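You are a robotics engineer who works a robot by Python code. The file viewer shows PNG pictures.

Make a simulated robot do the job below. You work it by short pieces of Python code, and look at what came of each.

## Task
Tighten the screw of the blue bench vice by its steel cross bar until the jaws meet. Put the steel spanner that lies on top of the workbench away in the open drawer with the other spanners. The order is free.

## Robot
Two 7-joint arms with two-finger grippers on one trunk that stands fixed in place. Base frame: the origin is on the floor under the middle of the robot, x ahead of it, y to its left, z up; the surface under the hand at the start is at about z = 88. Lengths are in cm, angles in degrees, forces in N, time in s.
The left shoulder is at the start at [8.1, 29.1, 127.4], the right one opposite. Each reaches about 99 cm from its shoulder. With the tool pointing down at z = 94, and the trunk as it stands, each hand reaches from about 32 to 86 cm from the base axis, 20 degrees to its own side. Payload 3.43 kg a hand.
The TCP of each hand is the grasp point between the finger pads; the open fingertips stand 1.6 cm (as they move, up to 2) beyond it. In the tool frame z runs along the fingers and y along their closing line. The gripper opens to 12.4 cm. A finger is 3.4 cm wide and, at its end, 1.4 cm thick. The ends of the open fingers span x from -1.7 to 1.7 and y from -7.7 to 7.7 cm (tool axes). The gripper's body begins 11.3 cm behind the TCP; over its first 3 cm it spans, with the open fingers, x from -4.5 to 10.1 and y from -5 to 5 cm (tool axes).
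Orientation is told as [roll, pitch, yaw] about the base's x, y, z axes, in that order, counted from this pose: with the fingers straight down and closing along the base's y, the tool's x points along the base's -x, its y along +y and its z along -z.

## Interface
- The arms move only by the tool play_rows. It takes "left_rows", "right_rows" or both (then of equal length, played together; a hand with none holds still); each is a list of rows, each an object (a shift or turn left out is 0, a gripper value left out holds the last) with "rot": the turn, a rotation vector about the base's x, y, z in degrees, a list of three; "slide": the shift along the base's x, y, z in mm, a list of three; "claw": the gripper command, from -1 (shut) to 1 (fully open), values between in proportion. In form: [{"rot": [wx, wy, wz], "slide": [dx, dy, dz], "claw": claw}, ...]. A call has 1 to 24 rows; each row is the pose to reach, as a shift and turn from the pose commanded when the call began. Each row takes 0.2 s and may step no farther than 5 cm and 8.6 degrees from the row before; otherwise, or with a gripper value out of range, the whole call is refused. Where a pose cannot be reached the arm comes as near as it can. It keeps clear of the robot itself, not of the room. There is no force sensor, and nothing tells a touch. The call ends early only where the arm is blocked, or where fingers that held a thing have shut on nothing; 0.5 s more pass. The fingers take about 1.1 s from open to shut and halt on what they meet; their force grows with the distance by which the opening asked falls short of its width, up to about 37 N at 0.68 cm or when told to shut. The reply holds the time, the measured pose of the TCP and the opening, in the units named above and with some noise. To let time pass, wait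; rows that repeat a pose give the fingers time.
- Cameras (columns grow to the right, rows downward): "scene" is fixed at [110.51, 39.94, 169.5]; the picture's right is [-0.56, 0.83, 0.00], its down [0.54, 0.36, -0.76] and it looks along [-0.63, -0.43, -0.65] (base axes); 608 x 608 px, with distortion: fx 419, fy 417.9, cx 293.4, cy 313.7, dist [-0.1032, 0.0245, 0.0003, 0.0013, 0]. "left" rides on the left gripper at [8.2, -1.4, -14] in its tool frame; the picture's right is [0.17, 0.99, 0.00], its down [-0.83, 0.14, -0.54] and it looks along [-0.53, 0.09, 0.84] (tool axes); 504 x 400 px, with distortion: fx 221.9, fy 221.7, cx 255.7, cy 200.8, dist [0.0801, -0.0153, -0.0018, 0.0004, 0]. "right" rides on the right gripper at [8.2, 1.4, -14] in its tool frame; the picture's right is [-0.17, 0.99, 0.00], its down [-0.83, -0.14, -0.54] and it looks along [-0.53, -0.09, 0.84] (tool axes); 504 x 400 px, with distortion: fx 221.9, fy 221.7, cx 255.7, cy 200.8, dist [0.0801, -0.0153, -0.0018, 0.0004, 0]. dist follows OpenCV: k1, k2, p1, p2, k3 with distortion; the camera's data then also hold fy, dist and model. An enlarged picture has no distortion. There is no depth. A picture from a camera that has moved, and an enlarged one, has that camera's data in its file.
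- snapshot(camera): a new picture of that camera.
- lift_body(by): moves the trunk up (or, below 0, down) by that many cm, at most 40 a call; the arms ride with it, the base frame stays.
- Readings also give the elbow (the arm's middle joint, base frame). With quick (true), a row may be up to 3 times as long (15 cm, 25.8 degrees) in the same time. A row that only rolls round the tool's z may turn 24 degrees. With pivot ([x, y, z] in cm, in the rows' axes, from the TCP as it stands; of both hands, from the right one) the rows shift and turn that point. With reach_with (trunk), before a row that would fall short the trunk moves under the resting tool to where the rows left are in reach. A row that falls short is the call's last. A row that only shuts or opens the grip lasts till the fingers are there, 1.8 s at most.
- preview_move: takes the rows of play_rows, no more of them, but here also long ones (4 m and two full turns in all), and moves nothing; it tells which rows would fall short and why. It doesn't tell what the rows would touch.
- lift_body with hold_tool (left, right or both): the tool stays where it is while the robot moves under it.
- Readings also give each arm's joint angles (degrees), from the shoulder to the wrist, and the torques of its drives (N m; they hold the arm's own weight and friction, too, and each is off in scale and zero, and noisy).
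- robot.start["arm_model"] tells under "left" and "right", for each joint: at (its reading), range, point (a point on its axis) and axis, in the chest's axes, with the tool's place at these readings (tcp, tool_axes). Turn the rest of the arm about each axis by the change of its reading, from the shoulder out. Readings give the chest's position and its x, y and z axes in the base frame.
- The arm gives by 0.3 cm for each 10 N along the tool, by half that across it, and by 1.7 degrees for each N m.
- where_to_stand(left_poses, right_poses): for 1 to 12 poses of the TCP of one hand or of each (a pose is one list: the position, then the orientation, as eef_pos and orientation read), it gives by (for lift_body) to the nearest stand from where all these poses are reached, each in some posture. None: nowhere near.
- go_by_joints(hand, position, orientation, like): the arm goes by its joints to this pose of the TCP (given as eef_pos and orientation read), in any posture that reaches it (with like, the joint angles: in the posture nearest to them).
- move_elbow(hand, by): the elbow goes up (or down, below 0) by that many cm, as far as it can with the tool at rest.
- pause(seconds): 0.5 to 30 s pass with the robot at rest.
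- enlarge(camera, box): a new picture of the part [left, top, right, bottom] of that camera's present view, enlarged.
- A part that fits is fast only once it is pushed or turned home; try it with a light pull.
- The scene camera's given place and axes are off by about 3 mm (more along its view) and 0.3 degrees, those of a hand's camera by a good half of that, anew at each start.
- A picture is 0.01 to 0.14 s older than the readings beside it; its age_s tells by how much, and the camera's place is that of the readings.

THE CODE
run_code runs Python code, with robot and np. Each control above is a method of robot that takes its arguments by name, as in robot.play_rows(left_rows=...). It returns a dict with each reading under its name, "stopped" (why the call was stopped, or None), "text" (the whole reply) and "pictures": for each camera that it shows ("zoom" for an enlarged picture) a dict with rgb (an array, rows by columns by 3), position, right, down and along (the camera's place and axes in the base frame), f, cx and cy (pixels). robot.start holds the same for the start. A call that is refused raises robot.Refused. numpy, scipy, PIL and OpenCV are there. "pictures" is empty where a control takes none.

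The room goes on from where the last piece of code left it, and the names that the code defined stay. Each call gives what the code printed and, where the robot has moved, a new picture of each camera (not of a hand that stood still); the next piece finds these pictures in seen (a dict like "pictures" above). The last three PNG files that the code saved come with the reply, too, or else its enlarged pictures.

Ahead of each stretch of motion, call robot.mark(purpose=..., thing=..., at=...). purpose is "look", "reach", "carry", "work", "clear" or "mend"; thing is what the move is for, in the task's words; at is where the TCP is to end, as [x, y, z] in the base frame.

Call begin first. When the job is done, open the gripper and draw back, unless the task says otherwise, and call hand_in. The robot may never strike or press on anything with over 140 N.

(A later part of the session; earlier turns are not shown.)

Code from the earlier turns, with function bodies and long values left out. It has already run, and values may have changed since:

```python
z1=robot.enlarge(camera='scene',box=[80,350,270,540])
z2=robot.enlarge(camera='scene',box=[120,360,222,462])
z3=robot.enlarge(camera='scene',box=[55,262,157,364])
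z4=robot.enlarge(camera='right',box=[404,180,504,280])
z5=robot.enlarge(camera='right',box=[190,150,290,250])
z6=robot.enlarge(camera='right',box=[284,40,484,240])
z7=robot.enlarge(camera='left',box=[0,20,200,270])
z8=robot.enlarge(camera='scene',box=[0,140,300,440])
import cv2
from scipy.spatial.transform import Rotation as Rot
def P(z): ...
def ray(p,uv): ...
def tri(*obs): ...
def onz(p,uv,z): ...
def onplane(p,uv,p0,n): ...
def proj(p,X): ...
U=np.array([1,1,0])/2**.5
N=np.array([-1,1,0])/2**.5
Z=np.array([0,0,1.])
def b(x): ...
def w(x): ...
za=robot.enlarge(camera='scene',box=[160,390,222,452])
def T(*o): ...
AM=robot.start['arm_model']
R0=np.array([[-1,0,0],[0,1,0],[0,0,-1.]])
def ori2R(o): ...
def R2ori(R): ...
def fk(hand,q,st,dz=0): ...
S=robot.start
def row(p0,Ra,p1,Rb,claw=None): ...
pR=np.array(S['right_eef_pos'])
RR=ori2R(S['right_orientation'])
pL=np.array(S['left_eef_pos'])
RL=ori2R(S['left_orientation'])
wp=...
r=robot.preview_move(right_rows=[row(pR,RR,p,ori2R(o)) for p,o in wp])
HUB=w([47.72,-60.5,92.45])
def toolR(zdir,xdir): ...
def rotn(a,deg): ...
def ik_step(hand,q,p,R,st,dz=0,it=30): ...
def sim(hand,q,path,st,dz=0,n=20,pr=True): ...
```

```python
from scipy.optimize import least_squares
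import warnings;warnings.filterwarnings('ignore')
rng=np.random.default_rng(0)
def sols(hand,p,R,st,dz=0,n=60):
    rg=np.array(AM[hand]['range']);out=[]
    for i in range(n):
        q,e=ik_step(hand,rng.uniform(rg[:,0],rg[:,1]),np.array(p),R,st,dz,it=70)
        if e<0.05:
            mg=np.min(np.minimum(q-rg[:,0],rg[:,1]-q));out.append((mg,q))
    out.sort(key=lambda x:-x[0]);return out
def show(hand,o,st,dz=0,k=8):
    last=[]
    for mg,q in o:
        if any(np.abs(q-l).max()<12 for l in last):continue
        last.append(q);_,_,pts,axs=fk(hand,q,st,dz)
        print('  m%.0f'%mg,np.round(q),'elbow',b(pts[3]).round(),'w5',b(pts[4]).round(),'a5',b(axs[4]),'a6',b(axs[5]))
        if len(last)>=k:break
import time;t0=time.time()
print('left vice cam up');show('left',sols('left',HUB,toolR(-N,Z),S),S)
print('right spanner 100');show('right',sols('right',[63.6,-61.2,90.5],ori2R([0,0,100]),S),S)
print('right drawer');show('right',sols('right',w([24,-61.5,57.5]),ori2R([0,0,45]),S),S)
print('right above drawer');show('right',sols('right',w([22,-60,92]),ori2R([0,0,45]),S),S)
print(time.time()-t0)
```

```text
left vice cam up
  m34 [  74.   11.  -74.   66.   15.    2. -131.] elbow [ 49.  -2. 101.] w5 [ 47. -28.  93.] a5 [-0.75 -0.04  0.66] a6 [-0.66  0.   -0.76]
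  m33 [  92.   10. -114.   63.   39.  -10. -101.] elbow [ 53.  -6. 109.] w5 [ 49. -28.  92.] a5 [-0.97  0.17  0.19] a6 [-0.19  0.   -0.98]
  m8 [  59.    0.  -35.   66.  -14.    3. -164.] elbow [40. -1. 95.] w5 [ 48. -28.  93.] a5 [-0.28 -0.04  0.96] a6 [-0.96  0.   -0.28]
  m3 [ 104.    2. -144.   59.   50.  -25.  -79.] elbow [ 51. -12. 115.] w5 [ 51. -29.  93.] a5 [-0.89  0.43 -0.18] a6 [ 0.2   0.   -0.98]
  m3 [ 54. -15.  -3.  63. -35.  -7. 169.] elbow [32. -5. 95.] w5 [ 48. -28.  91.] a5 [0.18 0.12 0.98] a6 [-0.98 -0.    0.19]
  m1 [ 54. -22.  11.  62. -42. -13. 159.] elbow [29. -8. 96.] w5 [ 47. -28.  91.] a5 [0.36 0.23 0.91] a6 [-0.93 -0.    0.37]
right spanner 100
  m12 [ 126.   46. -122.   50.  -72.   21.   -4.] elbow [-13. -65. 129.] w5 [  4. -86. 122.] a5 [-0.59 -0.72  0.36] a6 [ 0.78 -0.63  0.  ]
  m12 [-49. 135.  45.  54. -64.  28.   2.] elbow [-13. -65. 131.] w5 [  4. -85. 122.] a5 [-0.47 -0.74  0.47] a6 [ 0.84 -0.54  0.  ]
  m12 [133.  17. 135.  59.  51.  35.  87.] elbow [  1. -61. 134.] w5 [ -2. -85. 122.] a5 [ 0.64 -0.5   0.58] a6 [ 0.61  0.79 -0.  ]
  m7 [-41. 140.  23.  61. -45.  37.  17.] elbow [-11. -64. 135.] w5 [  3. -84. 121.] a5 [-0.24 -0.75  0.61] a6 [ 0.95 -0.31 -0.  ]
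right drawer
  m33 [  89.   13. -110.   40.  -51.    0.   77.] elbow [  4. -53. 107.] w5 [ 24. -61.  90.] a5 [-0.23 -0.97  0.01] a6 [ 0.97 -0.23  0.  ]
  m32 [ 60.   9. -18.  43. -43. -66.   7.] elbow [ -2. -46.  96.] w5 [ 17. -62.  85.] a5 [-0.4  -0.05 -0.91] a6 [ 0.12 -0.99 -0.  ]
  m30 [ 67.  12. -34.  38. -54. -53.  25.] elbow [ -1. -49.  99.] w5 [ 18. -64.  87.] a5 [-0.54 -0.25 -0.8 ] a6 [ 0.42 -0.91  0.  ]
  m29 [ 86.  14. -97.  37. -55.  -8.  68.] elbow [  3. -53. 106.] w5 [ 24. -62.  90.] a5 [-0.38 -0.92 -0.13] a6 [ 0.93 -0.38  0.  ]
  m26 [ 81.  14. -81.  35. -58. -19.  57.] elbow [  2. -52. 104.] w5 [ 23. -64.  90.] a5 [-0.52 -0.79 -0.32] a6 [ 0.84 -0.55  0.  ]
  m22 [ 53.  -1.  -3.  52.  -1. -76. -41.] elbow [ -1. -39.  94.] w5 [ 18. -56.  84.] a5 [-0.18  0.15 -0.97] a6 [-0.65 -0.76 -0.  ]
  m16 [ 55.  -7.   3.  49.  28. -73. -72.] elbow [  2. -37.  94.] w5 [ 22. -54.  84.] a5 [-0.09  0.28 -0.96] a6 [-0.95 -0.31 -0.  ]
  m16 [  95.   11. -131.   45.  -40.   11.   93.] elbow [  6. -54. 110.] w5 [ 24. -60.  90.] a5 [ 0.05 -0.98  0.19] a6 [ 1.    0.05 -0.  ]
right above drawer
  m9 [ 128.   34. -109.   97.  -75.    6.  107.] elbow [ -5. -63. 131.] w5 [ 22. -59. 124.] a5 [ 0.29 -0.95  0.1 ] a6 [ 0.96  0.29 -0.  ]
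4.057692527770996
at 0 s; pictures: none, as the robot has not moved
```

```python
qg=np.array([126,46,-122,50,-72,21,-4.])
for zz in (98,101,104):
    o=[x for x in sols('right',[63.6,-61.2,zz],ori2R([0,0,100]),S,n=150) if x[1][0]>60]
    print(zz);show('right',o,S)
qpre,e=ik_step('right',[138,40,-135,52,-72,32,0],np.array([63.6,-61.2,100]),ori2R([0,0,100]),S);print(qpre,e)
q0=np.array(S['right_joint angles'])
for s in np.linspace(0,1,11):
    t,Rt,pts,_=fk('right',q0+(qpre-q0)*s,S);print(t.round(),R2ori(Rt).round(),pts[3].round())
Rd=rotn(U,-15)@ori2R([0,0,45]);print(b(Rd[:,2]),R2ori(Rd))
Rg=ori2R([0,0,100])
sim('right',qpre,[([63.6,-61.2,90.5],Rg),([63.6,-61.2,97],Rg),(w([20,-60,96]),Rd),(w([24,-59,80]),Rd),(w([24,-62.5,66]),Rd),(w([24,-64.5,57]),Rd)],S)
print('left')
for nm,xd in [('cam down',-Z),('cam -u',-U),('cam up',Z),('cam +u',U)]:
    Rv=toolR(-N,xd)
    j7={'cam down':49,'cam -u':139,'cam up':-131,'cam +u':-41}[nm]
    ql,e=ik_step('left',[74,11,-74,66,15,2,j7],HUB+N*10,Rv,S,it=80);print(nm,ql,e)
    q0=np.array(S['left_joint angles'])
    for s in np.linspace(0,1,6):
        t,Rt,pts,_=fk('left',q0+(ql-q0)*s,S);print('  ',t.round(),Rt[:,2],pts[3].round())
```

```text
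98
  m21 [138.  14. 126.  59.  62.  36.  94.] elbow [  2. -60. 137.] w5 [ -2. -86. 129.] a5 [ 0.69 -0.42  0.59] a6 [ 0.52  0.86 -0.  ]
  m2 [ 133.   46. -118.   49.  -82.   19.   -8.] elbow [-13. -64. 133.] w5 [  4. -86. 130.] a5 [-0.65 -0.69  0.33] a6 [ 0.73 -0.69  0.  ]
  m0 [147.  19. 147.  68.  31.  47.  71.] elbow [ -2. -60. 142.] w5 [ -2. -84. 128.] a5 [ 0.4  -0.55  0.73] a6 [ 0.81  0.59 -0.  ]
101
  m13 [145.  15. 134.  63.  53.  44.  86.] elbow [  0. -59. 141.] w5 [ -3. -85. 131.] a5 [ 0.56 -0.45  0.69] a6 [ 0.63  0.78 -0.  ]
  m3 [149.  18. 144.  67.  35.  49.  74.] elbow [ -2. -59. 143.] w5 [ -2. -84. 131.] a5 [ 0.42 -0.51  0.75] a6 [ 0.78  0.63 -0.  ]
  m3 [ 145.   42. -144.   56.  -70.   35.    1.] elbow [-13. -63. 138.] w5 [  4. -84. 132.] a5 [-0.45 -0.68  0.58] a6 [ 0.83 -0.56 -0.  ]
  m1 [132.  13. 107.  49.  83.  23. 108.] elbow [  2. -60. 135.] w5 [ -1. -87. 133.] a5 [ 0.88 -0.26  0.39] a6 [ 0.28  0.96 -0.  ]
104
  m20 [144.  15. 126.  59.  64.  42.  95.] elbow [  1. -59. 141.] w5 [ -3. -86. 134.] a5 [ 0.64 -0.37  0.67] a6 [ 0.5   0.86 -0.  ]
  m4 [138.  14. 113.  51.  80.  31. 106.] elbow [  2. -60. 138.] w5 [ -2. -87. 135.] a5 [ 0.81 -0.28  0.52] a6 [ 0.33  0.95 -0.  ]
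  m1 [153.  19. 146.  68.  31.  52.  71.] elbow [ -3. -58. 145.] w5 [ -2. -83. 133.] a5 [ 0.36 -0.5   0.79] a6 [ 0.81  0.59 -0.  ]
  m0 [ 148.   41. -147.   56.  -71.   38.    0.] elbow [-12. -63. 140.] w5 [  5. -84. 135.] a5 [-0.45 -0.64  0.62] a6 [ 0.82 -0.57 -0.  ]
[ 141.44   43.99 -136.67   54.23  -74.02   30.63   -2.  ] 0.004188009111704996
[ 46. -54. 117.] [-0. -0.  0.] [ 17. -59. 150.]
[ 43. -61. 115.] [ 7. -4. -2.] [ 12. -62. 146.]
[ 41. -65. 110.] [14. -7. -1.] [  9. -65. 141.]
[ 40. -66. 103.] [ 21. -11.   3.] [  8. -67. 135.]
[ 41. -64.  97.] [ 26. -15.  10.] [  9. -68. 129.]
[ 43. -61.  92.] [ 28. -19.  20.] [ 13. -67. 125.]
[ 46. -57.  88.] [ 27. -23.  34.] [ 18. -66. 123.]
[ 50. -54.  86.] [ 21. -25.  51.] [ 24. -64. 123.]
[ 54. -54.  87.] [ 12. -22.  69.] [ 29. -61. 125.]
[ 59. -56.  92.] [  4. -14.  86.] [ 34. -58. 130.]
[ 64. -61. 100.] [ -0.   0. 100.] [ 36. -54. 136.]
[-0.   -0.26 -0.97] [-15.   0.  45.]
[ 131.   45. -134.   54.  -65.   27.    2.] err 0.0 elbow [-13. -65. 131.] w5 [  4. -85. 122.] w6 [  2. -88. 115.]
[ 138.   45. -136.   55.  -71.   29.   -0.] err 0.0 elbow [-13. -64. 135.] w5 [  4. -85. 129.] w6 [  2. -88. 122.]
[ 136.   32. -114.  111.  -79.   -5.  122.] err 0.0 elbow [ -4. -62. 136.] w5 [ 20. -52. 128.] w6 [ 20. -54. 120.]
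[ 119.   22. -120.   94.  -67.  -16.  117.] err 0.0 elbow [  2. -61. 125.] w5 [ 25. -53. 112.] w6 [ 24. -53. 104.]
[ 105.   18. -126.   71.  -51.  -16.  103.] err 0.0 elbow [  4. -58. 116.] w5 [ 25. -56.  98.] w6 [ 24. -56.  90.]
[  93.   10. -129.   48.  -42.   -9.   94.] err 0.0 elbow [  6. -53. 109.] w5 [ 24. -57.  89.] w6 [ 24. -58.  81.]
left
cam down [ 68.16  25.73 -75.28  87.11  18.6   -2.74  46.39] 0.003048013897237368
   [ 49.  45. 117.] [-0.  0. -1.] [ 22.  54. 154.]
   [ 53.  54. 111.] [ 0.31 -0.3  -0.9 ] [ 14.  64. 143.]
   [ 57.  54. 100.] [ 0.57 -0.47 -0.68] [ 11.  68. 129.]
   [64. 44. 91.] [ 0.71 -0.56 -0.42] [ 14.  65. 114.]
   [70. 23. 87.] [ 0.75 -0.63 -0.2 ] [ 22.  56. 104.]
   [69. -2. 92.] [ 0.71 -0.71 -0.  ] [ 31.  43. 100.]
cam -u [ 68.16  25.73 -75.27  87.09  18.59  -2.72 136.4 ] 0.0030108172393535316
   [ 49.  45. 117.] [-0.  0. -1.] [ 22.  54. 154.]
   [ 53.  54. 111.] [ 0.31 -0.3  -0.9 ] [ 14.  64. 143.]
   [ 57.  54. 100.] [ 0.57 -0.47 -0.68] [ 11.  68. 129.]
   [64. 44. 91.] [ 0.71 -0.56 -0.42] [ 14.  65. 114.]
   [70. 23. 87.] [ 0.75 -0.63 -0.2 ] [ 22.  56. 104.]
   [69. -2. 92.] [ 0.71 -0.71 -0.  ] [ 31.  43. 100.]
cam up [  68.15   25.72  -75.28   87.06   18.6    -2.7  -133.6 ] 0.002961430188515135
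   [ 49.  45. 117.] [-0.  0. -1.] [ 22.  54. 154.]
   [ 53.  54. 111.] [ 0.31 -0.3  -0.9 ] [ 14.  64. 143.]
   [ 57.  54. 100.] [ 0.57 -0.47 -0.68] [ 11.  68. 129.]
   [64. 44. 91.] [ 0.71 -0.56 -0.42] [ 14.  65. 114.]
   [70. 23. 87.] [ 0.75 -0.63 -0.2 ] [ 22.  56. 104.]
   [69. -2. 92.] [ 0.71 -0.71 -0.  ] [ 31.  43. 100.]
cam +u [ 68.15  25.72 -75.28  87.08  18.61  -2.72 -43.61] 0.002998124320803723
   [ 49.  45. 117.] [-0.  0. -1.] [ 22.  54. 154.]
   [ 53.  54. 111.] [ 0.31 -0.3  -0.9 ] [ 14.  64. 143.]
   [ 57.  54. 100.] [ 0.57 -0.47 -0.68] [ 11.  68. 129.]
   [64. 44. 91.] [ 0.71 -0.56 -0.42] [ 14.  65. 114.]
   [70. 23. 87.] [ 0.75 -0.63 -0.2 ] [ 22.  56. 103.]
   [69. -2. 92.] [ 0.71 -0.71 -0.  ] [ 31.  43. 100.]
at 0 s; pictures: none, as the robot has not moved
```

```python
print('can',onz(z8,(328,230),88.4))
for zz in (84,80,76,72):
    path=[([63.6,-61.2,100],Rg),([63.6,-61.2,90.5],Rg),([63.6,-61.2,96],Rg),(w([22,-58,95]),Rd),(w([22,-64.5,zz]),Rd)]
    print(zz,robot.preview_move(right_rows=[row(pR,RR,p,R) for p,R in path])['text'])
print(robot.where_to_stand(right_poses=[[*w([22.5,-64.5,57]),-15,0,45],[*w([22.5,-60,72]),-15,0,45]])['text'])
# spanner shaft axis from both cameras
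for p,uvs in ((z3,[(228,275),(390,331)]),(z5,[(160,225),(350,170)])):
    a,c=[onz(p,uv,89.0) for uv in uvs];print(a,c,np.degrees(np.arctan2(*(c-a)[[1,0]])))
```

```text
can [ 29.77 -76.96  88.4 ]
84 right hand would fall short: row 4, 5 (row 4: joint 2, 5 at its end (1 is at the shoulder); short by 2.5 cm and 4.0 degrees; another posture of the arm reaches the last pose; with reach_with the robot looks for a place from which the rows are in reach)
80 right hand would fall short: row 4, 5 (row 4: joint 2, 5 at its end (1 is at the shoulder); short by 2.5 cm and 4.0 degrees; another posture of the arm reaches the last pose; with reach_with the robot looks for a place from which the rows are in reach)
76 right hand would fall short: row 4, 5 (row 4: joint 2, 5 at its end (1 is at the shoulder); short by 2.5 cm and 4.0 degrees; another posture of the arm reaches the last pose; with reach_with the robot looks for a place from which the rows are in reach)
72 right hand would fall short: row 4, 5 (row 4: joint 2, 5 at its end (1 is at the shoulder); short by 2.5 cm and 4.0 degrees; another posture of the arm reaches the last pose; with reach_with the robot looks for a place from which the rows are in reach)
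by: -20.0
[ 64.51 -66.28  89.  ] [ 62.6  -55.15  89.  ] 99.74170429988094
[ 64.39 -66.04  89.  ] [ 62.56 -54.72  89.  ] 99.16766779951091
at 0 s; pictures: scene
```

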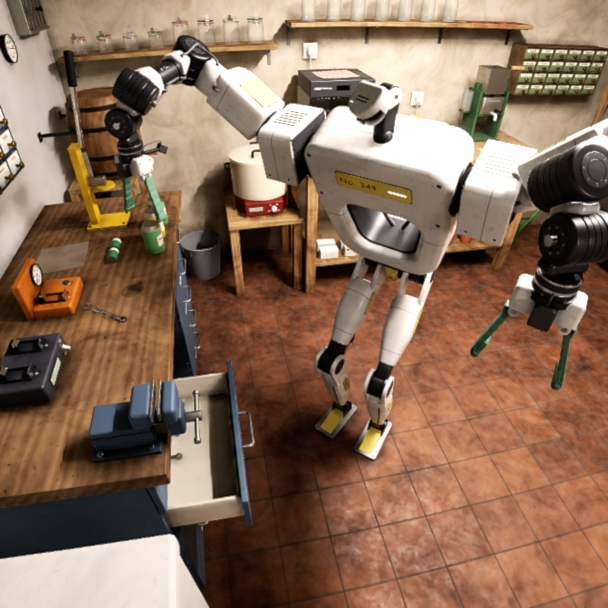

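```python
from scipy.interpolate import PchipInterpolator
from scipy.spatial.transform import Slerp
CMD={'right':[pR.copy(),RR.copy(),1.0],'left':[pL.copy(),RL.copy(),1.0]}
def cl(width):return width/12.4*2-1
def plan(hand,path,claw=None,vmax=3.5,wmax=8.0,nmin=3):
    p0,Ra,c0=CMD[hand]
    ps=np.array([p0]+[np.array(p,float) for p,_ in path]);rv=np.array([np.zeros(3)]+[Rot.from_matrix(R@Ra.T).as_rotvec(degrees=True) for _,R in path])
    d=np.maximum(np.linalg.norm(np.diff(ps,axis=0),axis=1)/vmax,np.linalg.norm(np.diff(rv,axis=0),axis=1)/wmax)+1e-6
    s=np.r_[0,np.cumsum(d)];f=PchipInterpolator(s,np.c_[ps,rv])
    for n in range(nmin,200):
        v=np.minimum(1,np.minimum(np.arange(n)+0.8,n-np.arange(n)-0.4)/2.2);X=f(np.r_[0,np.cumsum(v)]/v.sum()*s[-1])
        dp=np.linalg.norm(np.diff(X[:,:3],axis=0),axis=1);dr=np.linalg.norm(np.diff(X[:,3:],axis=0),axis=1)
        if dp.max()<=vmax*1.05 and dr.max()<=min(8.5,wmax*1.05):break
    out=[]
    for i,x in enumerate(X[1:]):
        c=None if claw is None else c0+(claw-c0)*min(1,(i+1)/max(1,0.7*n))
        out.append((x[:3],Rot.from_rotvec(x[3:],degrees=True).as_matrix()@Ra,c))
    return out
def rows_of(hand,poses):
    p0,Ra,_=CMD[hand];return [row(p0,Ra,p,R,c) for p,R,c in poses]
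def rep(r,hand):
    print('t',r['time_s'],'stopped',r['stopped'],'pos',r[hand+'_eef_pos'],'bench',b(r[hand+'_eef_pos']),'ori',r[hand+'_orientation'],'w',r[hand+'_width'])
    print('   q',r[hand+'_joint angles'],'tau',r[hand+'_joint torques'],'chest',r['chest position'],'err',np.array(r[hand+'_eef_pos'])-CMD[hand][0])
def play(hand,poses):
    global last
    for i in range(0,len(poses),24):
        ch=poses[i:i+24]
        last=robot.play_rows(**{hand+'_rows':rows_of(hand,ch)})
        CMD[hand][0]=np.array(ch[-1][0]);CMD[hand][1]=ch[-1][1]
        if ch[-1][2] is not None:CMD[hand][2]=ch[-1][2]
        rep(last,hand)
        if last['stopped']:print(last['text']);break
    return last
def prev(hand,poses):
    k=max(1,int(np.ceil(len(poses)/24)));ps=poses[::-1][::k][::-1]
    t=robot.preview_move(**{hand+'_rows':rows_of(hand,ps)})['text'];print(len(poses),t);return t
Rg=ori2R([0,0,99.5])
ps=plan('right',[([61,-60.2,103],ori2R([0,0,82])),([63.55,-61.1,95.5],Rg)],claw=cl(4.5))
t=prev('right',ps)
if 'short' not in t:
    robot.mark(purpose='reach',thing='steel spanner',at=[63.55,-61.1,90.5])
    r=play('right',ps);print(r['text'],r['pictures'].keys())
```

```text
14 every row is in reach
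t 3.3 stopped None pos [63.75, -61.11, 95.62] bench [  1.87 -88.29  95.62] ori [0.0, -0.1, 99.6] w 4.54
   q [-32.9, 143.0, 12.1, 65.0, -39.1, 42.9, 23.3] tau [18.43, 10.56, 3.62, -8.23, -0.04, 0.23, -0.02] chest [6.28, 0.0, 128.24] err [ 0.2  -0.01  0.12]
time_s: 3.3
left_eef_pos: [49.49, 45.28, 117.53]
left_orientation: [0.0, 0.0, 0.0]
left_width: 12.41
left_joint angles: [7.4, 137.7, 25.7, 108.0, -69.5, 39.4, 135.5]
left_joint torques: [15.07, 10.06, 7.81, -6.2, -0.06, 0.36, 0.21]
left_elbow: [21.58, 53.98, 153.55]
right_eef_pos: [63.75, -61.11, 95.62]
right_orientation: [0.0, -0.1, 99.6]
right_width: 4.54
right_joint angles: [-32.9, 143.0, 12.1, 65.0, -39.1, 42.9, 23.3]
right_joint torques: [18.43, 10.56, 3.62, -8.23, -0.04, 0.23, -0.02]
right_elbow: [36.92, -51.79, 139.27]
right joints allow a turn about the tool's z of: [180.0, -200.0]
trunk travel left (down, up): [-43.0, 16.0]
chest position: [6.28, 0.0, 128.24]
chest axes: [[0.8748, 0.0, -0.4845], [0.0, 1.0, -0.0001], [0.4845, 0.0001, 0.8748]] dict_keys([])
at 3 s; pictures: scene, right
```

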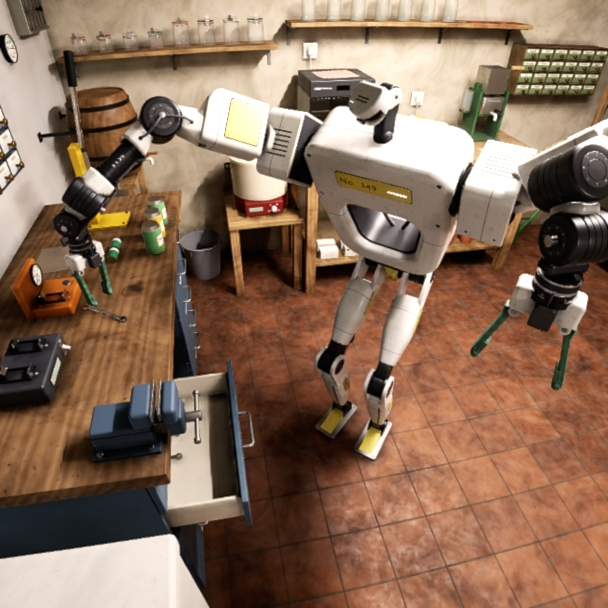

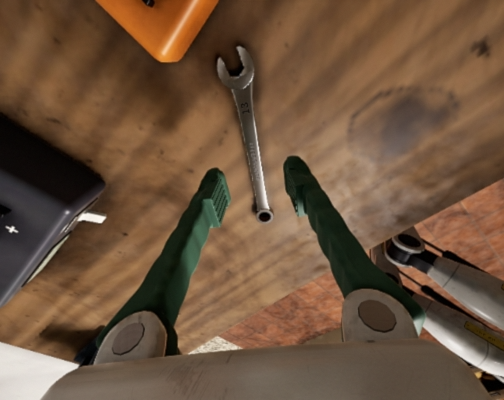

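```python
y1=robot.enlarge(camera='right',box=[140,30,370,240])
y2=robot.enlarge(camera='scene',box=[55,250,157,352])
y3=robot.enlarge(camera='right',box=[190,140,320,240])
```

```text
at 3 s; pictures: 035_zoom.png, 036_zoom.png, 037_zoom.png
```

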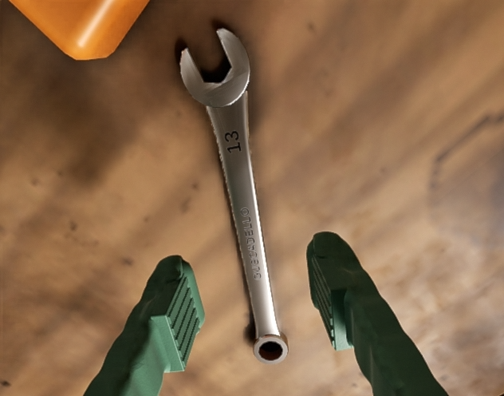

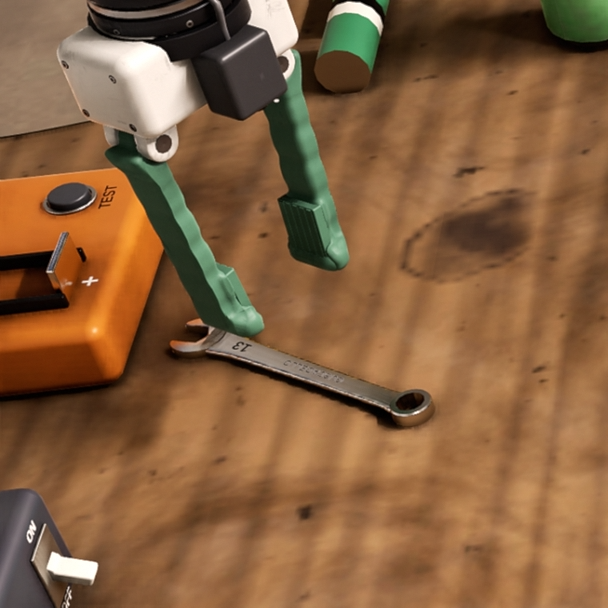

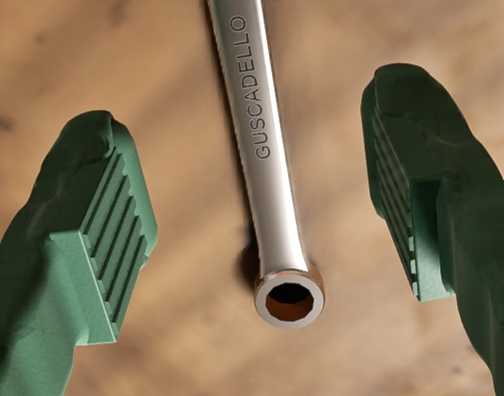

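```python
print('ring',tri((z5,(372,165)),(y1,(270.5,350))),tri((z3,(411,331)),(y1,(270.5,350))))
print('13',tri((z5,(176,221)),(y1,(232,141))),tri((z3,(241,277)),(y1,(232,141))))
print('tip1',tri((z5,(107,236)),(y1,(220,29))),tri((z3,(185,254)),(y1,(220,29))))
print('tip2',tri((z5,(125,255)),(y1,(185,49))),tri((z3,(169,275)),(y1,(185,49))))
sr=seen['right']
print('spot',tri((sr,(480,48)),(z3,(466,101))),tri((sr,(480,48)),(S['pictures']['right'],(178,127))))
print('knot',tri((y1,(5,384)),(z5,(413,266))),tri((y1,(5,384)),(z3,(304,443))))
for uv in [(208,110),(246,100),(230,200),(255,196),(253,320),(275,317)]:print(uv,onz(y1,uv,88.9))
# plane sweep of bench texture between the two right-hand views
def warp(p,z,xr,yr,st=0.1):
    xs=np.arange(*xr,st);ys=np.arange(*yr,st);X,Y=np.meshgrid(xs,ys)
    uv=proj(p,np.c_[X.ravel(),Y.ravel(),np.full(X.size,z)]).astype(np.float32)
    g=cv2.cvtColor(np.ascontiguousarray(P(p)['rgb']),cv2.COLOR_RGB2GRAY).astype(np.float32)
    im=cv2.remap(g,uv[:,0].reshape(X.shape),uv[:,1].reshape(X.shape),cv2.INTER_LINEAR)
    return cv2.GaussianBlur(im,(0,0),1.5)-cv2.GaussianBlur(im,(0,0),6)
for z in np.arange(87.8,89.0,0.1):
    a=warp(sr,z,(50,60),(-70,-61));c=warp(S['pictures']['right'],z,(50,60),(-70,-61));d=warp(z3,z,(50,60),(-70,-61))
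    print('%.1f'%z,np.corrcoef(a.ravel(),c.ravel())[0,1].round(2),np.corrcoef(a.ravel(),d.ravel())[0,1].round(2))
```

```text
ring (array([ 62.71, -53.57,  88.35]), array([0.13, 0.13])) (array([ 62.37, -54.11,  89.1 ]), array([0.3, 0.3]))
13 (array([ 64.73, -65.45,  88.08]), array([0.16, 0.16])) (array([ 64.4 , -65.66,  88.97]), array([0.2, 0.2]))
tip1 (array([ 65.09, -69.76,  88.13]), array([0.17, 0.17])) (array([ 64.83, -69.84,  89.03]), array([0.12, 0.12]))
tip2 (array([ 66.59, -69.08,  88.14]), array([0.17, 0.17])) (array([ 66.31, -69.18,  88.86]), array([0.09, 0.09]))
spot (array([ 46.42, -69.33,  88.3 ]), array([0.39, 0.39])) (array([ 46.35, -69.16,  87.44]), array([0.19, 0.19]))
knot (array([ 75.89, -51.9 ,  87.09]), array([3.73, 3.73])) (array([ 74.19, -51.98,  90.97]), array([3.56, 3.56]))
(208, 110) [ 65.59 -66.99  88.9 ]
(246, 100) [ 63.95 -67.37  88.9 ]
(230, 200) [ 64.76 -63.07  88.9 ]
(255, 196) [ 63.56 -63.26  88.9 ]
(253, 320) [ 63.68 -56.21  88.9 ]
(275, 317) [ 62.44 -56.41  88.9 ]
87.8 0.6 0.45
87.9 0.44 0.46
88.0 0.26 0.44
88.1 0.1 0.4
88.2 -0.04 0.34
88.3 -0.14 0.25
88.4 -0.21 0.14
88.5 -0.25 0.04
88.6 -0.27 -0.06
88.7 -0.27 -0.13
88.8 -0.28 -0.17
88.9 -0.27 -0.18
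89.0 -0.27 -0.17
at 3 s; pictures: none, as the robot has not moved
```

```python
print({a:v for a,v in sr.items() if a!='rgb'})
sc=[robot.enlarge(camera='scene',box=bx) for bx in ([75,250,177,352],[75,310,177,412])]
def gray(p):return cv2.cvtColor(np.ascontiguousarray(P(p)['rgb']),cv2.COLOR_RGB2GRAY).astype(np.float32)
def wp2(p,z,cx,cy,h,st):
    xs=np.arange(-h,h+1)*st;X,Y=np.meshgrid(cx+xs,cy+xs)
    pts=np.c_[X.ravel(),Y.ravel(),np.full(X.size,z)]
    d=pts-P(p)['position']
    if ((d@P(p)['along'])/np.linalg.norm(d,axis=1)).min()<0.55:return None
    uv=proj(p,pts).astype(np.float32);H,W=P(p)['rgb'].shape[:2]
    if uv.min()<0 or uv[:,0].max()>W-1 or uv[:,1].max()>H-1:return None
    rgb=cv2.remap(np.ascontiguousarray(P(p)['rgb']),uv[:,0].reshape(X.shape),uv[:,1].reshape(X.shape),cv2.INTER_LINEAR).astype(np.float32)
    if z>50:
        s=cv2.GaussianBlur(rgb,(0,0),1.5);rg=s[...,0]/(s[...,1]+1)
        if ((rg<1.17)|(rg>1.8)).mean()>0.01:return None
    im=np.log(rgb.mean(2)+5)
    return cv2.GaussianBlur(im,(0,0),1.5)-cv2.GaussianBlur(im,(0,0),5)
def matches(pa,pb,z,xr,yr,st=0.1,h=25,m=12,step=3,th=0.75):
    out=[]
    for cx in np.arange(*xr,step):
        for cy in np.arange(*yr,step):
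            a=wp2(pa,z,cx,cy,h,st)
            if a is None:continue
            c=wp2(pb,z,cx,cy,h+m,st)
            if c is None:continue
            R=cv2.matchTemplate(c,a,cv2.TM_CCOEFF_NORMED);j,i=np.unravel_index(R.argmax(),R.shape)
            if R.max()<th or min(i,j)==0 or max(i,j)==2*m:continue
            Hs=np.array([[R[j,i+1]+R[j,i-1]-2*R[j,i],(R[j+1,i+1]+R[j-1,i-1]-R[j+1,i-1]-R[j-1,i+1])/4],[0,R[j+1,i]+R[j-1,i]-2*R[j,i]]]);Hs[1,0]=Hs[0,1]
            if np.linalg.eigvalsh(-Hs).min()<0.03:continue
            g=np.array([R[j,i+1]-R[j,i-1],R[j+1,i]-R[j-1,i]])/2;d=(np.array([i-m,j-m])-np.linalg.solve(Hs,g))*st
            out.append((proj(pa,[cx,cy,z])[0],proj(pb,[cx+d[0],cy+d[1],z])[0],(cx,cy,*d)))
    return out
r0=S['pictures']['right']
OBS=[]
for (na,pa),(nb,pb) in [(('right',sr),('right',r0)),(('right',sr),('right',z5)),(('right',sr),('scene',sc[0])),(('right',sr),('scene',sc[1])),(('right',r0),('scene',sc[0])),(('right',r0),('scene',sc[1])),(('right',z5),('scene',z3))]:
    M=matches(pa,pb,88,(36,90),(-80,-25));print(na,nb,len(M),np.median([x[2] for x in M],axis=0) if M else None)
    OBS+=[(na,pa,x[0],nb,pb,x[1],'bench') for x in M]
```

```text
{'position': array([ 63.62, -69.45, 109.48]), 'right': array([-1.,  0., -0.]), 'down': array([0.  , 0.84, 0.54]), 'along': array([ 0.  ,  0.54, -0.84]), 'f': 221.9, 'cx': 255.7, 'cy': 200.8, 'fy': 221.7, 'dist': array([ 0.08, -0.02, -0.  ,  0.  ,  0.  ]), 'model': 'radial', 'age_s': 0.019}
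right right 4 [ 70.5  -57.5   -0.17   0.54]
right right 3 [ 75.   -62.     0.     0.52]
right scene 1 [ 66.   -47.    -0.54   0.01]
right scene 2 [ 67.5  -45.5   -0.54   0.04]
right scene 25 [ 51.   -62.    -0.66  -0.96]
right scene 9 [ 69.   -50.    -0.32  -0.73]
right scene 11 [ 69.   -53.    -0.44  -0.81]
at 3 s; pictures: 038_zoom.png, 039_zoom.png
```

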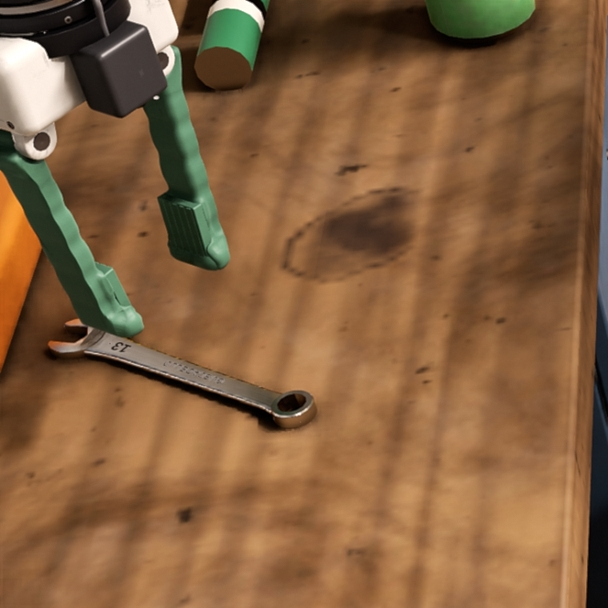

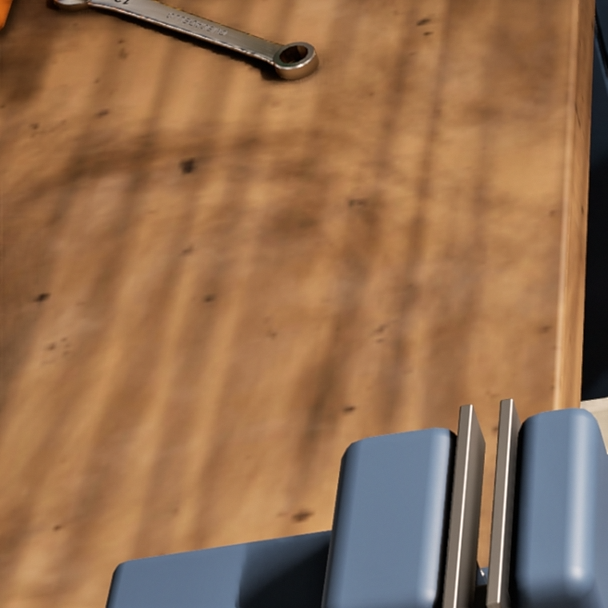

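```python
s0=S['pictures']['scene'];l0=S['pictures']['left']
for (na,pa),(nb,pb) in [(('right',sr),('right',r0)),(('right',sr),('scene',sc[0]))]:
    M=matches(pa,pb,88,(36,90),(-80,-25),h=18,step=2,th=0.7);print(na,nb,len(M),np.median([x[2] for x in M],axis=0) if M else None)
    OBS+=[(na,pa,x[0],nb,pb,x[1],'bench') for x in M]
for (na,pa),(nb,pb) in [(('right',r0),('scene',s0)),(('left',l0),('scene',s0))]:
    M=matches(pa,pb,0,(-60,110),(-70,110),st=0.5,h=20,m=8,step=10,th=0.6);print(na,nb,len(M),np.median([x[2] for x in M],axis=0) if M else None)
    OBS+=[(na,pa,x[0],nb,pb,x[1],'floor') for x in M]
TR=[([(o[0],o[1],o[2]),(o[3],o[4],o[5])],o[6],None) for o in OBS]
TR+=[([('right',z5,(372,165)),('right',y1,(270.5,350)),('scene',z3,(411,331))],'free','ring'),
([('right',z5,(176,221)),('right',y1,(232,141)),('scene',z3,(241,277))],'free','13'),
([('right',z5,(107,236)),('right',y1,(220,29)),('scene',z3,(185,254))],'free','tip1'),
([('right',z5,(125,255)),('right',y1,(185,49)),('scene',z3,(169,275))],'free','tip2'),
([('scene',z2,(457,191)),('right',z4,(349,123))],'free','knobA'),
([('scene',z2,(462,467)),('right',z4,(470,231))],'free','knobB'),
([('scene',z1,(532,465)),('right',z6,(404,258)),('left',z7,(163,232))],'free','dfront'),
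([('scene',z1,(328,324)),('left',z7,(45,175))],'free','dring')]
def key(n,p):return (n,tuple(np.round(P(p)['position'],3)))
def bundle(TR):
    keys=sorted({key(n,p) for t in TR for n,p,_ in t[0] if n!='scene'})
    ci={'scene':0,'right':1,'left':2}
    O=[];D=[];Mx=[];CI=[];KI=[];TI=[];F=[]
    for ti,t in enumerate(TR):
        for n,p,uv in t[0]:
            o,d=ray(p,uv);p=P(p);M=np.stack([p['right'],p['down'],p['along']],1)
            O.append(o);D.append(d);Mx.append(M);CI.append(ci[n]);KI.append(keys.index(key(n,p)) if n!='scene' else len(keys));TI.append(ti);F.append(p['f'])
    O,D,Mx,CI,KI,TI=map(np.array,(O,D,Mx,CI,KI,TI));kind=np.array([t[1] for t in TR])
    sig=np.r_[[.3,.3,.5,.3,.3,.3],[.17,.17,.28,.17,.17,.17]*2,[.07,.07,.07,.07,.07,.07]*len(keys)]
    def f(x,ret=False):
        c=x[:18].reshape(3,6)[CI];k=np.vstack([x[18:-1].reshape(-1,6),np.zeros(6)])[KI]
        o=O+np.einsum('nij,nj->ni',Mx,c[:,:3])+k[:,:3]
        d=Rot.from_rotvec(np.einsum('nij,nj->ni',Mx,c[:,3:])+k[:,3:],degrees=True).apply(D)
        Pm=np.eye(3)-d[:,:,None]*d[:,None,:];wt=np.ones(len(o))/50
        for it in range(2):
            A=np.zeros((len(TR),3,3));bb=np.zeros((len(TR),3))
            np.add.at(A,TI,Pm*wt[:,None,None]**2);np.add.at(bb,TI,np.einsum('nij,nj->ni',Pm,o)*wt[:,None]**2)
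            A[kind!='free',2,2]+=1e3;bb[kind=='bench',2]+=1e3*(88+x[-1])
            X=np.linalg.solve(A,bb[...,None])[...,0];wt=1/np.linalg.norm(X[TI]-o,axis=1)
        r=np.einsum('nij,nj->ni',Pm,X[TI]-o)*wt[:,None]/0.0012
        if ret:return X,r
        return np.r_[(r/(1+(r**2).sum(1,keepdims=True)/4)**.4).ravel(),x[:-1]/sig]
    s=least_squares(f,np.zeros(len(sig)+1));X,r=f(s.x,True)
    cov=np.linalg.inv(s.jac.T@s.jac)
    print('cams',s.x[:18].reshape(3,6),'\nshots',s.x[18:-1].reshape(-1,6),'\nbench',88+s.x[-1],'+-',cov[-1,-1]**.5,'med res',np.median(np.linalg.norm(r,axis=1)))
    for t,x in zip(TR,X):
        if t[2]:print(t[2],x,b(x))
    return dict(zip(ci,s.x[:18].reshape(3,6))),88+s.x[-1]
CAL,ZB=bundle(TR)
def C(n,p):
    p=dict(P(p));M=np.stack([p['right'],p['down'],p['along']],1);c=CAL[n]
    p['position']=p['position']+M@c[:3];M2=Rot.from_rotvec(M@c[3:],degrees=True).as_matrix()@M
    p['right'],p['down'],p['along']=M2.T;return p
for uv in [(208,110),(246,100),(230,200),(255,196),(253,320),(275,317)]:print(uv,onz(C('right',y1),uv,ZB+0.45))
print('tips',onz(C('right',y3),(108,112),93.9),onz(C('right',y3),(377,70),93.9))
```

```text
right right 20 [ 66.   -60.    -0.2    0.51]
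right scene 16 [ 56.   -63.    -0.8   -0.52]
right scene 2 [50.   15.   -0.6  -1.08]
left scene 8 [50.    5.   -1.01 -0.57]
cams [[-0.07  0.13 -0.19 -0.3   0.01 -0.05]
 [-0.12  0.03  0.06 -0.14 -0.02 -0.04]
 [ 0.04  0.02  0.02 -0.01  0.04 -0.02]] 
shots [[ 0.    0.01  0.    0.   -0.    0.01]
 [-0.01 -0.02 -0.04  0.01  0.02 -0.05]
 [-0.    0.01  0.03  0.04 -0.01  0.06]] 
bench 87.71927577056269 +- 0.11194969570173856 med res 0.21279329140643624
ring [ 62.74 -53.71  88.62] [  6.39 -82.34  88.62]
13 [ 64.75 -65.48  88.34] [ -0.51 -92.09  88.34]
tip1 [ 65.13 -69.76  88.33] [ -3.27 -95.38  88.33]
tip2 [ 66.61 -69.07  88.33] [ -1.74 -95.94  88.33]
knobA [ 72.36 -13.46  91.97] [ 41.64 -60.68  91.97]
knobB [81.56 -4.21 91.99] [ 54.7  -60.65  91.99]
dfront [78.17  3.42 66.81] [ 57.69 -52.86  66.81]
dring [ 75.15 -25.75  55.59] [ 34.93 -71.35  55.59]
(208, 110) [ 65.79 -66.79  88.17]
(246, 100) [ 64.09 -67.19  88.17]
(230, 200) [ 64.93 -62.73  88.17]
(255, 196) [ 63.69 -62.93  88.17]
(253, 320) [ 63.8  -55.63  88.17]
(275, 317) [ 62.52 -55.84  88.17]
tips [ 66.63 -62.33  93.9 ] [ 61.45 -63.19  93.9 ]
at 3 s; pictures: none, as the robot has not moved
```

```python
Rg=ori2R([0,0,99.1])
robot.mark(purpose='reach',thing='steel spanner',at=[63.85,-61.3,89.55])
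ps=plan('right',[([63.85,-61.3,89.55],Rg)],claw=cl(3.2),vmax=1.6)
ps.append((ps[-1][0],ps[-1][1],-1))
r=play('right',ps)
g1=robot.enlarge(camera='right',box=[190,120,320,220])
g2=robot.enlarge(camera='scene',box=[70,278,138,346])
```

```text
t 5.5 stopped None pos [63.99, -61.37, 89.75] bench [  1.85 -88.64  89.75] ori [0.1, 0.1, 99.2] w 1.3
   q [-40.8, 142.7, 14.5, 61.4, -35.3, 40.5, 25.1] tau [17.3, 6.72, 3.62, -7.06, 0.29, -0.16, 0.13] chest [6.29, 0.05, 128.35] err [ 0.14 -0.07  0.2 ]
at 6 s; pictures: scene, right, 041_zoom.png, 042_zoom.png
```

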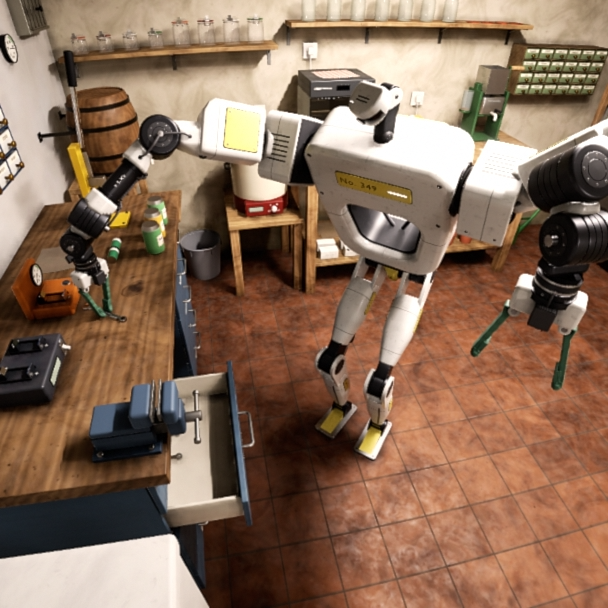

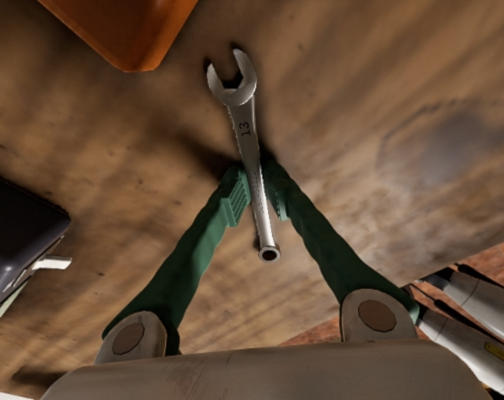

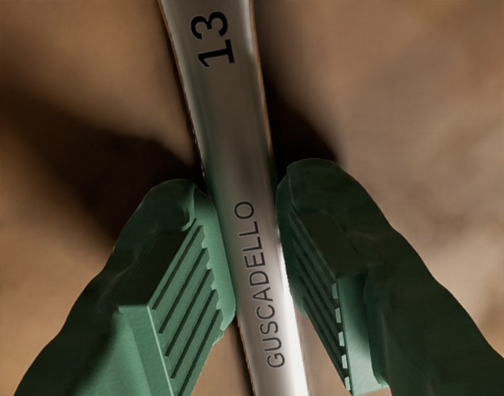

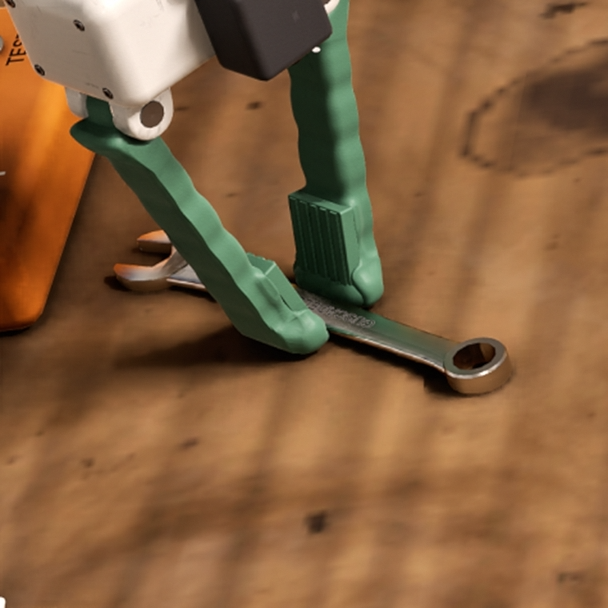

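```python
gr0=seen['right']
for (u_,n_,z_,tl) in [(22,-60,93,0),(20,-60,93,0),(18,-60,93,-8),(22,-61,90,-8),(22,-61,85,-10)]:
    Rx=ori2R([tl,0,45])
    ps=plan('right',[([63.7,-61,93],Rg),(w([10,-73,94]),ori2R([0,0,65])),(w([min(u_,18),-62,93.5]),ori2R([tl/2,0,47])),(w([u_,n_,z_]),Rx)])
    print(u_,n_,z_,tl,end=' ');prev('right',ps)
print('bench edge',b(onz(C('scene',z1),(291,380),ZB)),b(onz(C('scene',z1),(299,413),ZB-4)),b(onz(C('right',z6),(0,84),ZB)),b(onz(C('right',z6),(340,357),ZB)))
for nm,o in dict(far=[(C('scene',z1),(484,34)),(C('right',z6),(187,43))],sidefar=[(C('scene',z1),(478,68)),(C('right',z6),(185,76))]).items():print(nm,T(*o))
```

```text
22 -60 93 0 16 every row is in reach
20 -60 93 0 15 every row is in reach
18 -60 93 -8 15 every row is in reach
22 -61 90 -8 16 every row is in reach
22 -61 85 -10 17 right hand would fall short: row 17 (row 17: joint 1, 2, 5 at its end (1 is at the shoulder); short by 0.7 cm and 0.0 degrees; another posture of the arm reaches the last pose; with reach_with the robot looks for a place from which the rows are in reach)
bench edge [ 58.87 -67.8   87.72] [ 59.18 -68.02  83.72] [ -8.47 -67.74  87.72] [ 41.9  -68.03  87.72]
far (array([  8.64, -52.78,  66.37]), array([0.11, 0.11]))
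sidefar (array([ 11.78, -54.49,  64.27]), array([0.51, 0.51]))
at 6 s; pictures: scene
```

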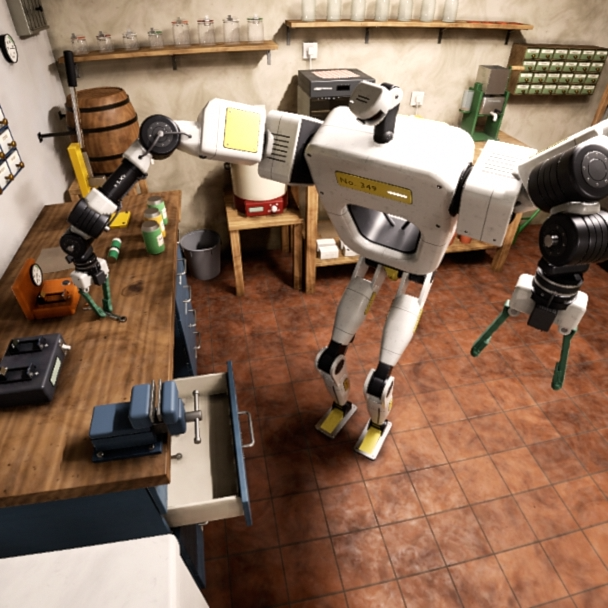

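```python
ps=plan('right',[([63.7,-61,92.5],Rg),(w([9,-75,93.5]),ori2R([0,0,68])),(w([18,-62,93]),ori2R([-3,0,48])),(w([21.5,-59.5,91]),ori2R([-6,0,45]))],vmax=3.0)
t=prev('right',ps)
if 'short' not in t:
    robot.mark(purpose='carry',thing='steel spanner',at=[float(x) for x in w([23,-64,57])])
    r=play('right',ps)
```

```text
18 every row is in reach
t 9.6 stopped None pos [57.52, -26.88, 91.08] bench [ 21.67 -59.68  91.08] ori [-5.9, 0.0, 44.9] w 1.3
   q [-53.6, 146.7, 71.3, 101.1, -76.7, -2.2, 112.2] tau [19.45, 1.4, 9.3, -1.58, 0.06, 0.19, 0.05] chest [6.32, -0.07, 128.29] err [ 0.24 -0.01  0.08]
at 10 s; pictures: scene, right
```

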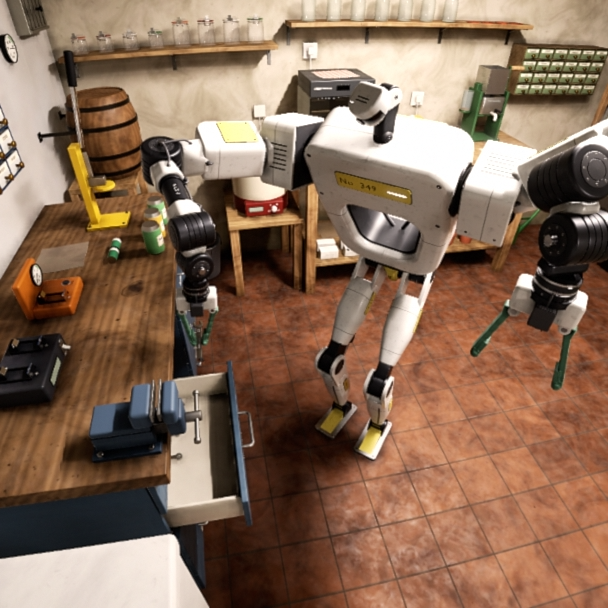

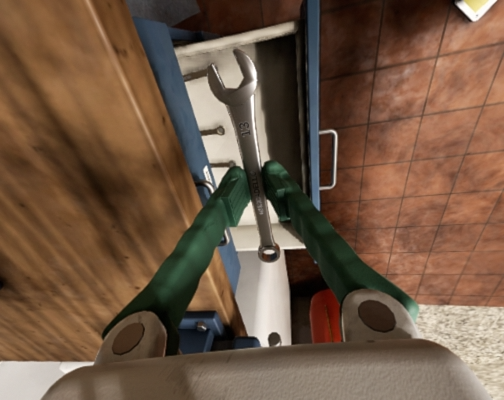

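```python
d0=seen['right']
d1=robot.enlarge(camera='right',box=[120,10,360,270])
d2=robot.enlarge(camera='right',box=[160,110,270,260])
d3=robot.enlarge(camera='scene',box=[120,190,280,380])
print(robot.where_to_stand(right_poses=[[*w([23,-64,57]),-12,0,45],[*w([22.5,-60,70]),-8,0,45]])['text'])
```

```text
by: -20.0
at 10 s; pictures: scene, 053_zoom.png, 054_zoom.png, 055_zoom.png
```

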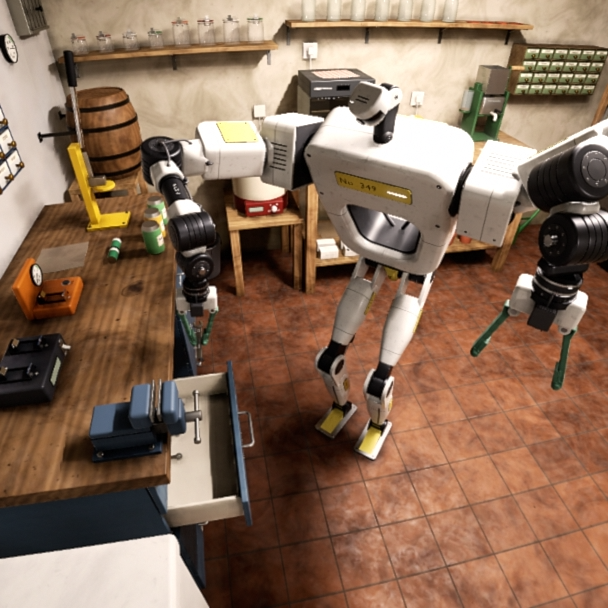

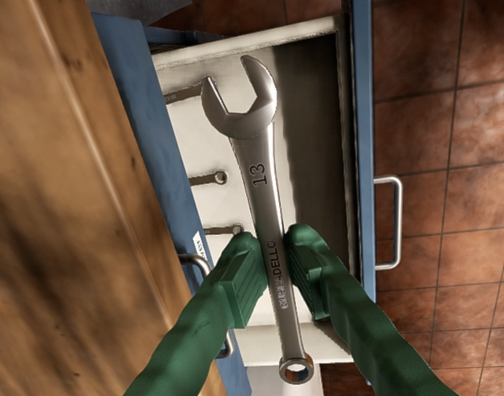

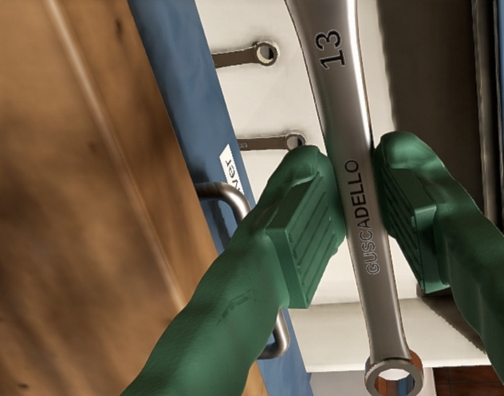

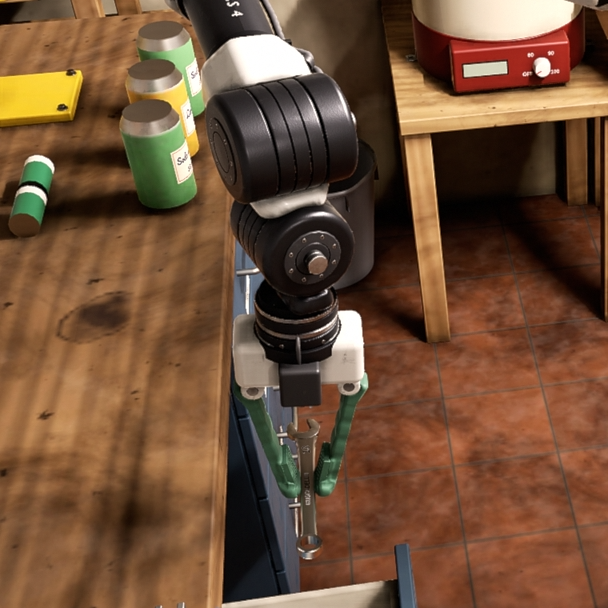

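```python
cs=lambda p:C('scene',p);cr=lambda p:C('right',p);clf=lambda p:C('left',p)
print('ring2',T((cr(d2),(266,52)),(clf(z7),(2,145))), T((cr(d2),(266,52)),(cs(za),(170,432))))
print('ring3',T((cr(d2),(296,142)),(cs(z1),(328,324))),T((cr(d2),(296,142)),(clf(z7),(45,175))))
print('side wall top at front',T((cr(d1),(343,15)),(cs(z1),(478,68))))
print('floor corner',T((cr(d1),(335,33)),(cs(z1),(476,128))))
for uv in [(353,0),(371,0),(364,280),(376,280)]:print('front top',b(onz(cr(d1),uv,66.6)))
for uv in [(141,21),(212,250)]:print('upper front bottom',b(onz(cr(d1),uv,67)))
for uv in [(240,205),(283,345),(200,188)]:print('handle',b(onz(cr(d2),uv,75)))
for uv in [(158,69),(335,33),(210,83)]:print('floor',b(onz(cr(d1),uv,54.8)))
t_,Rt,pts,axs=fk('right',last['right_joint angles'],last)
print(b(pts[4]),b(pts[5]))
for uv in [(208,130),(356,130),(231,235),(354,250),(233,330),(363,330),(232,385),(368,380)]:
    print(uv,b(onplane(cs(d3),uv,pts[5],U)))
```

```text
ring2 (array([ 26.34, -72.76,  54.6 ]), array([0.44, 0.44])) (array([ 26.09, -72.41,  54.32]), array([0.1, 0.1]))
ring3 (array([ 34.42, -71.54,  55.02]), array([0.03, 0.03])) (array([ 34.65, -71.79,  54.85]), array([0.2, 0.2]))
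side wall top at front (array([ 10.87, -54.2 ,  63.34]), array([0.18, 0.18]))
floor corner (array([ 11.87, -55.04,  54.37]), array([0.21, 0.21]))
front top [ 10.22 -53.69  66.6 ]
front top [ 10.49 -52.22  66.6 ]
front top [ 38.3  -53.61  66.6 ]
front top [ 38.45 -52.13  66.6 ]
upper front bottom [  8.43 -72.31  67.  ]
upper front bottom [ 31.7 -72.   67. ]
handle [ 29.66 -70.08  75.  ]
handle [ 41.22 -70.18  75.  ]
handle [ 28.24 -72.21  75.  ]
floor [ 11.8  -76.91  54.8 ]
floor [ 11.86 -54.85  54.8 ]
floor [ 14.35 -70.71  54.8 ]
[ 21.65 -56.62 123.48] [ 21.54 -57.17 115.48]
(208, 130) [ 21.54 -61.62 124.28]
(356, 130) [ 21.54 -51.49 123.21]
(231, 235) [ 21.54 -61.62 115.53]
(354, 250) [ 21.54 -52.87 113.07]
(233, 330) [ 21.54 -63.04 106.83]
(363, 330) [ 21.54 -53.1  105.38]
(232, 385) [ 21.54 -64.11 101.35]
(368, 380) [ 21.54 -53.3  100.17]
at 10 s; pictures: none, as the robot has not moved
```

```python
for z in (75,85,92):
    print(z,[onz(l0,uv,z).round() for uv in [(366,207),(503,143),(480,360),(175,157),(262,365),(60,262)]])
print('white box',[onz(s0,uv,85).round() for uv in [(178,535),(0,560),(205,605)]])
print(tri((s0,(176,537)),(l0,(60,262))))
zl=robot.enlarge(camera='left',box=[254,0,504,400])
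```

```text
75 [array([73., 83., 75.]), array([ 50., 107.,  75.]), array([150., 174.,  75.]), array([67., 26., 75.]), array([180.,  71.,  75.]), array([113., -13.,  75.])]
85 [array([68., 76., 85.]), array([49., 95., 85.]), array([131., 151.,  85.]), array([62., 29., 85.]), array([156.,  66.,  85.]), array([100.,  -3.,  85.])]
92 [array([64., 71., 92.]), array([48., 88., 92.]), array([117., 135.,  92.]), array([59., 32., 92.]), array([138.,  63.,  92.]), array([91.,  4., 92.])]
white box [array([97.,  3., 85.]), array([121., -22.,  85.]), array([103.,  16.,  85.])]
(array([96.65,  2.17, 87.52]), array([1.94, 1.94]))
at 10 s; pictures: 058_zoom.png
```

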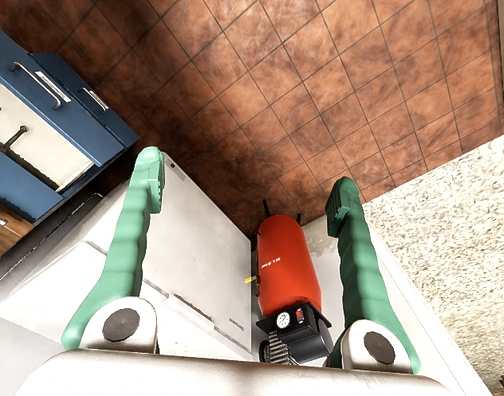

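```python
before=last
r=robot.lift_body(by=-23);last=r;print(r['text'])
```

```text
time_s: 13.0
left_eef_pos: [49.42, 45.26, 94.65]
left_orientation: [0.1, 0.1, 0.0]
left_width: 12.41
left_joint angles: [25.0, 132.9, 25.0, 116.8, -72.1, 37.7, 138.4]
left_joint torques: [12.6, 11.58, 7.43, -6.14, 0.0, 0.2, 0.2]
left_elbow: [22.98, 56.38, 129.95]
right_eef_pos: [57.39, -26.94, 67.99]
right_orientation: [-5.8, 0.2, 45.1]
right_width: 1.3
right_joint angles: [-34.9, 146.7, 59.7, 112.2, -68.3, -1.6, 121.2]
right_joint torques: [17.52, 2.5, 8.84, -1.96, -0.01, -0.04, 0.06]
right_elbow: [45.66, -47.94, 111.83]
trunk travel left (down, up): [-20.0, 39.0]
chest position: [11.07, 0.02, 106.12]
chest axes: [[0.7609, 0.0, -0.6489], [0.0, 1.0, 0.0], [0.6489, 0.0, 0.7609]]
at 13 s; pictures: scene, right, left
```

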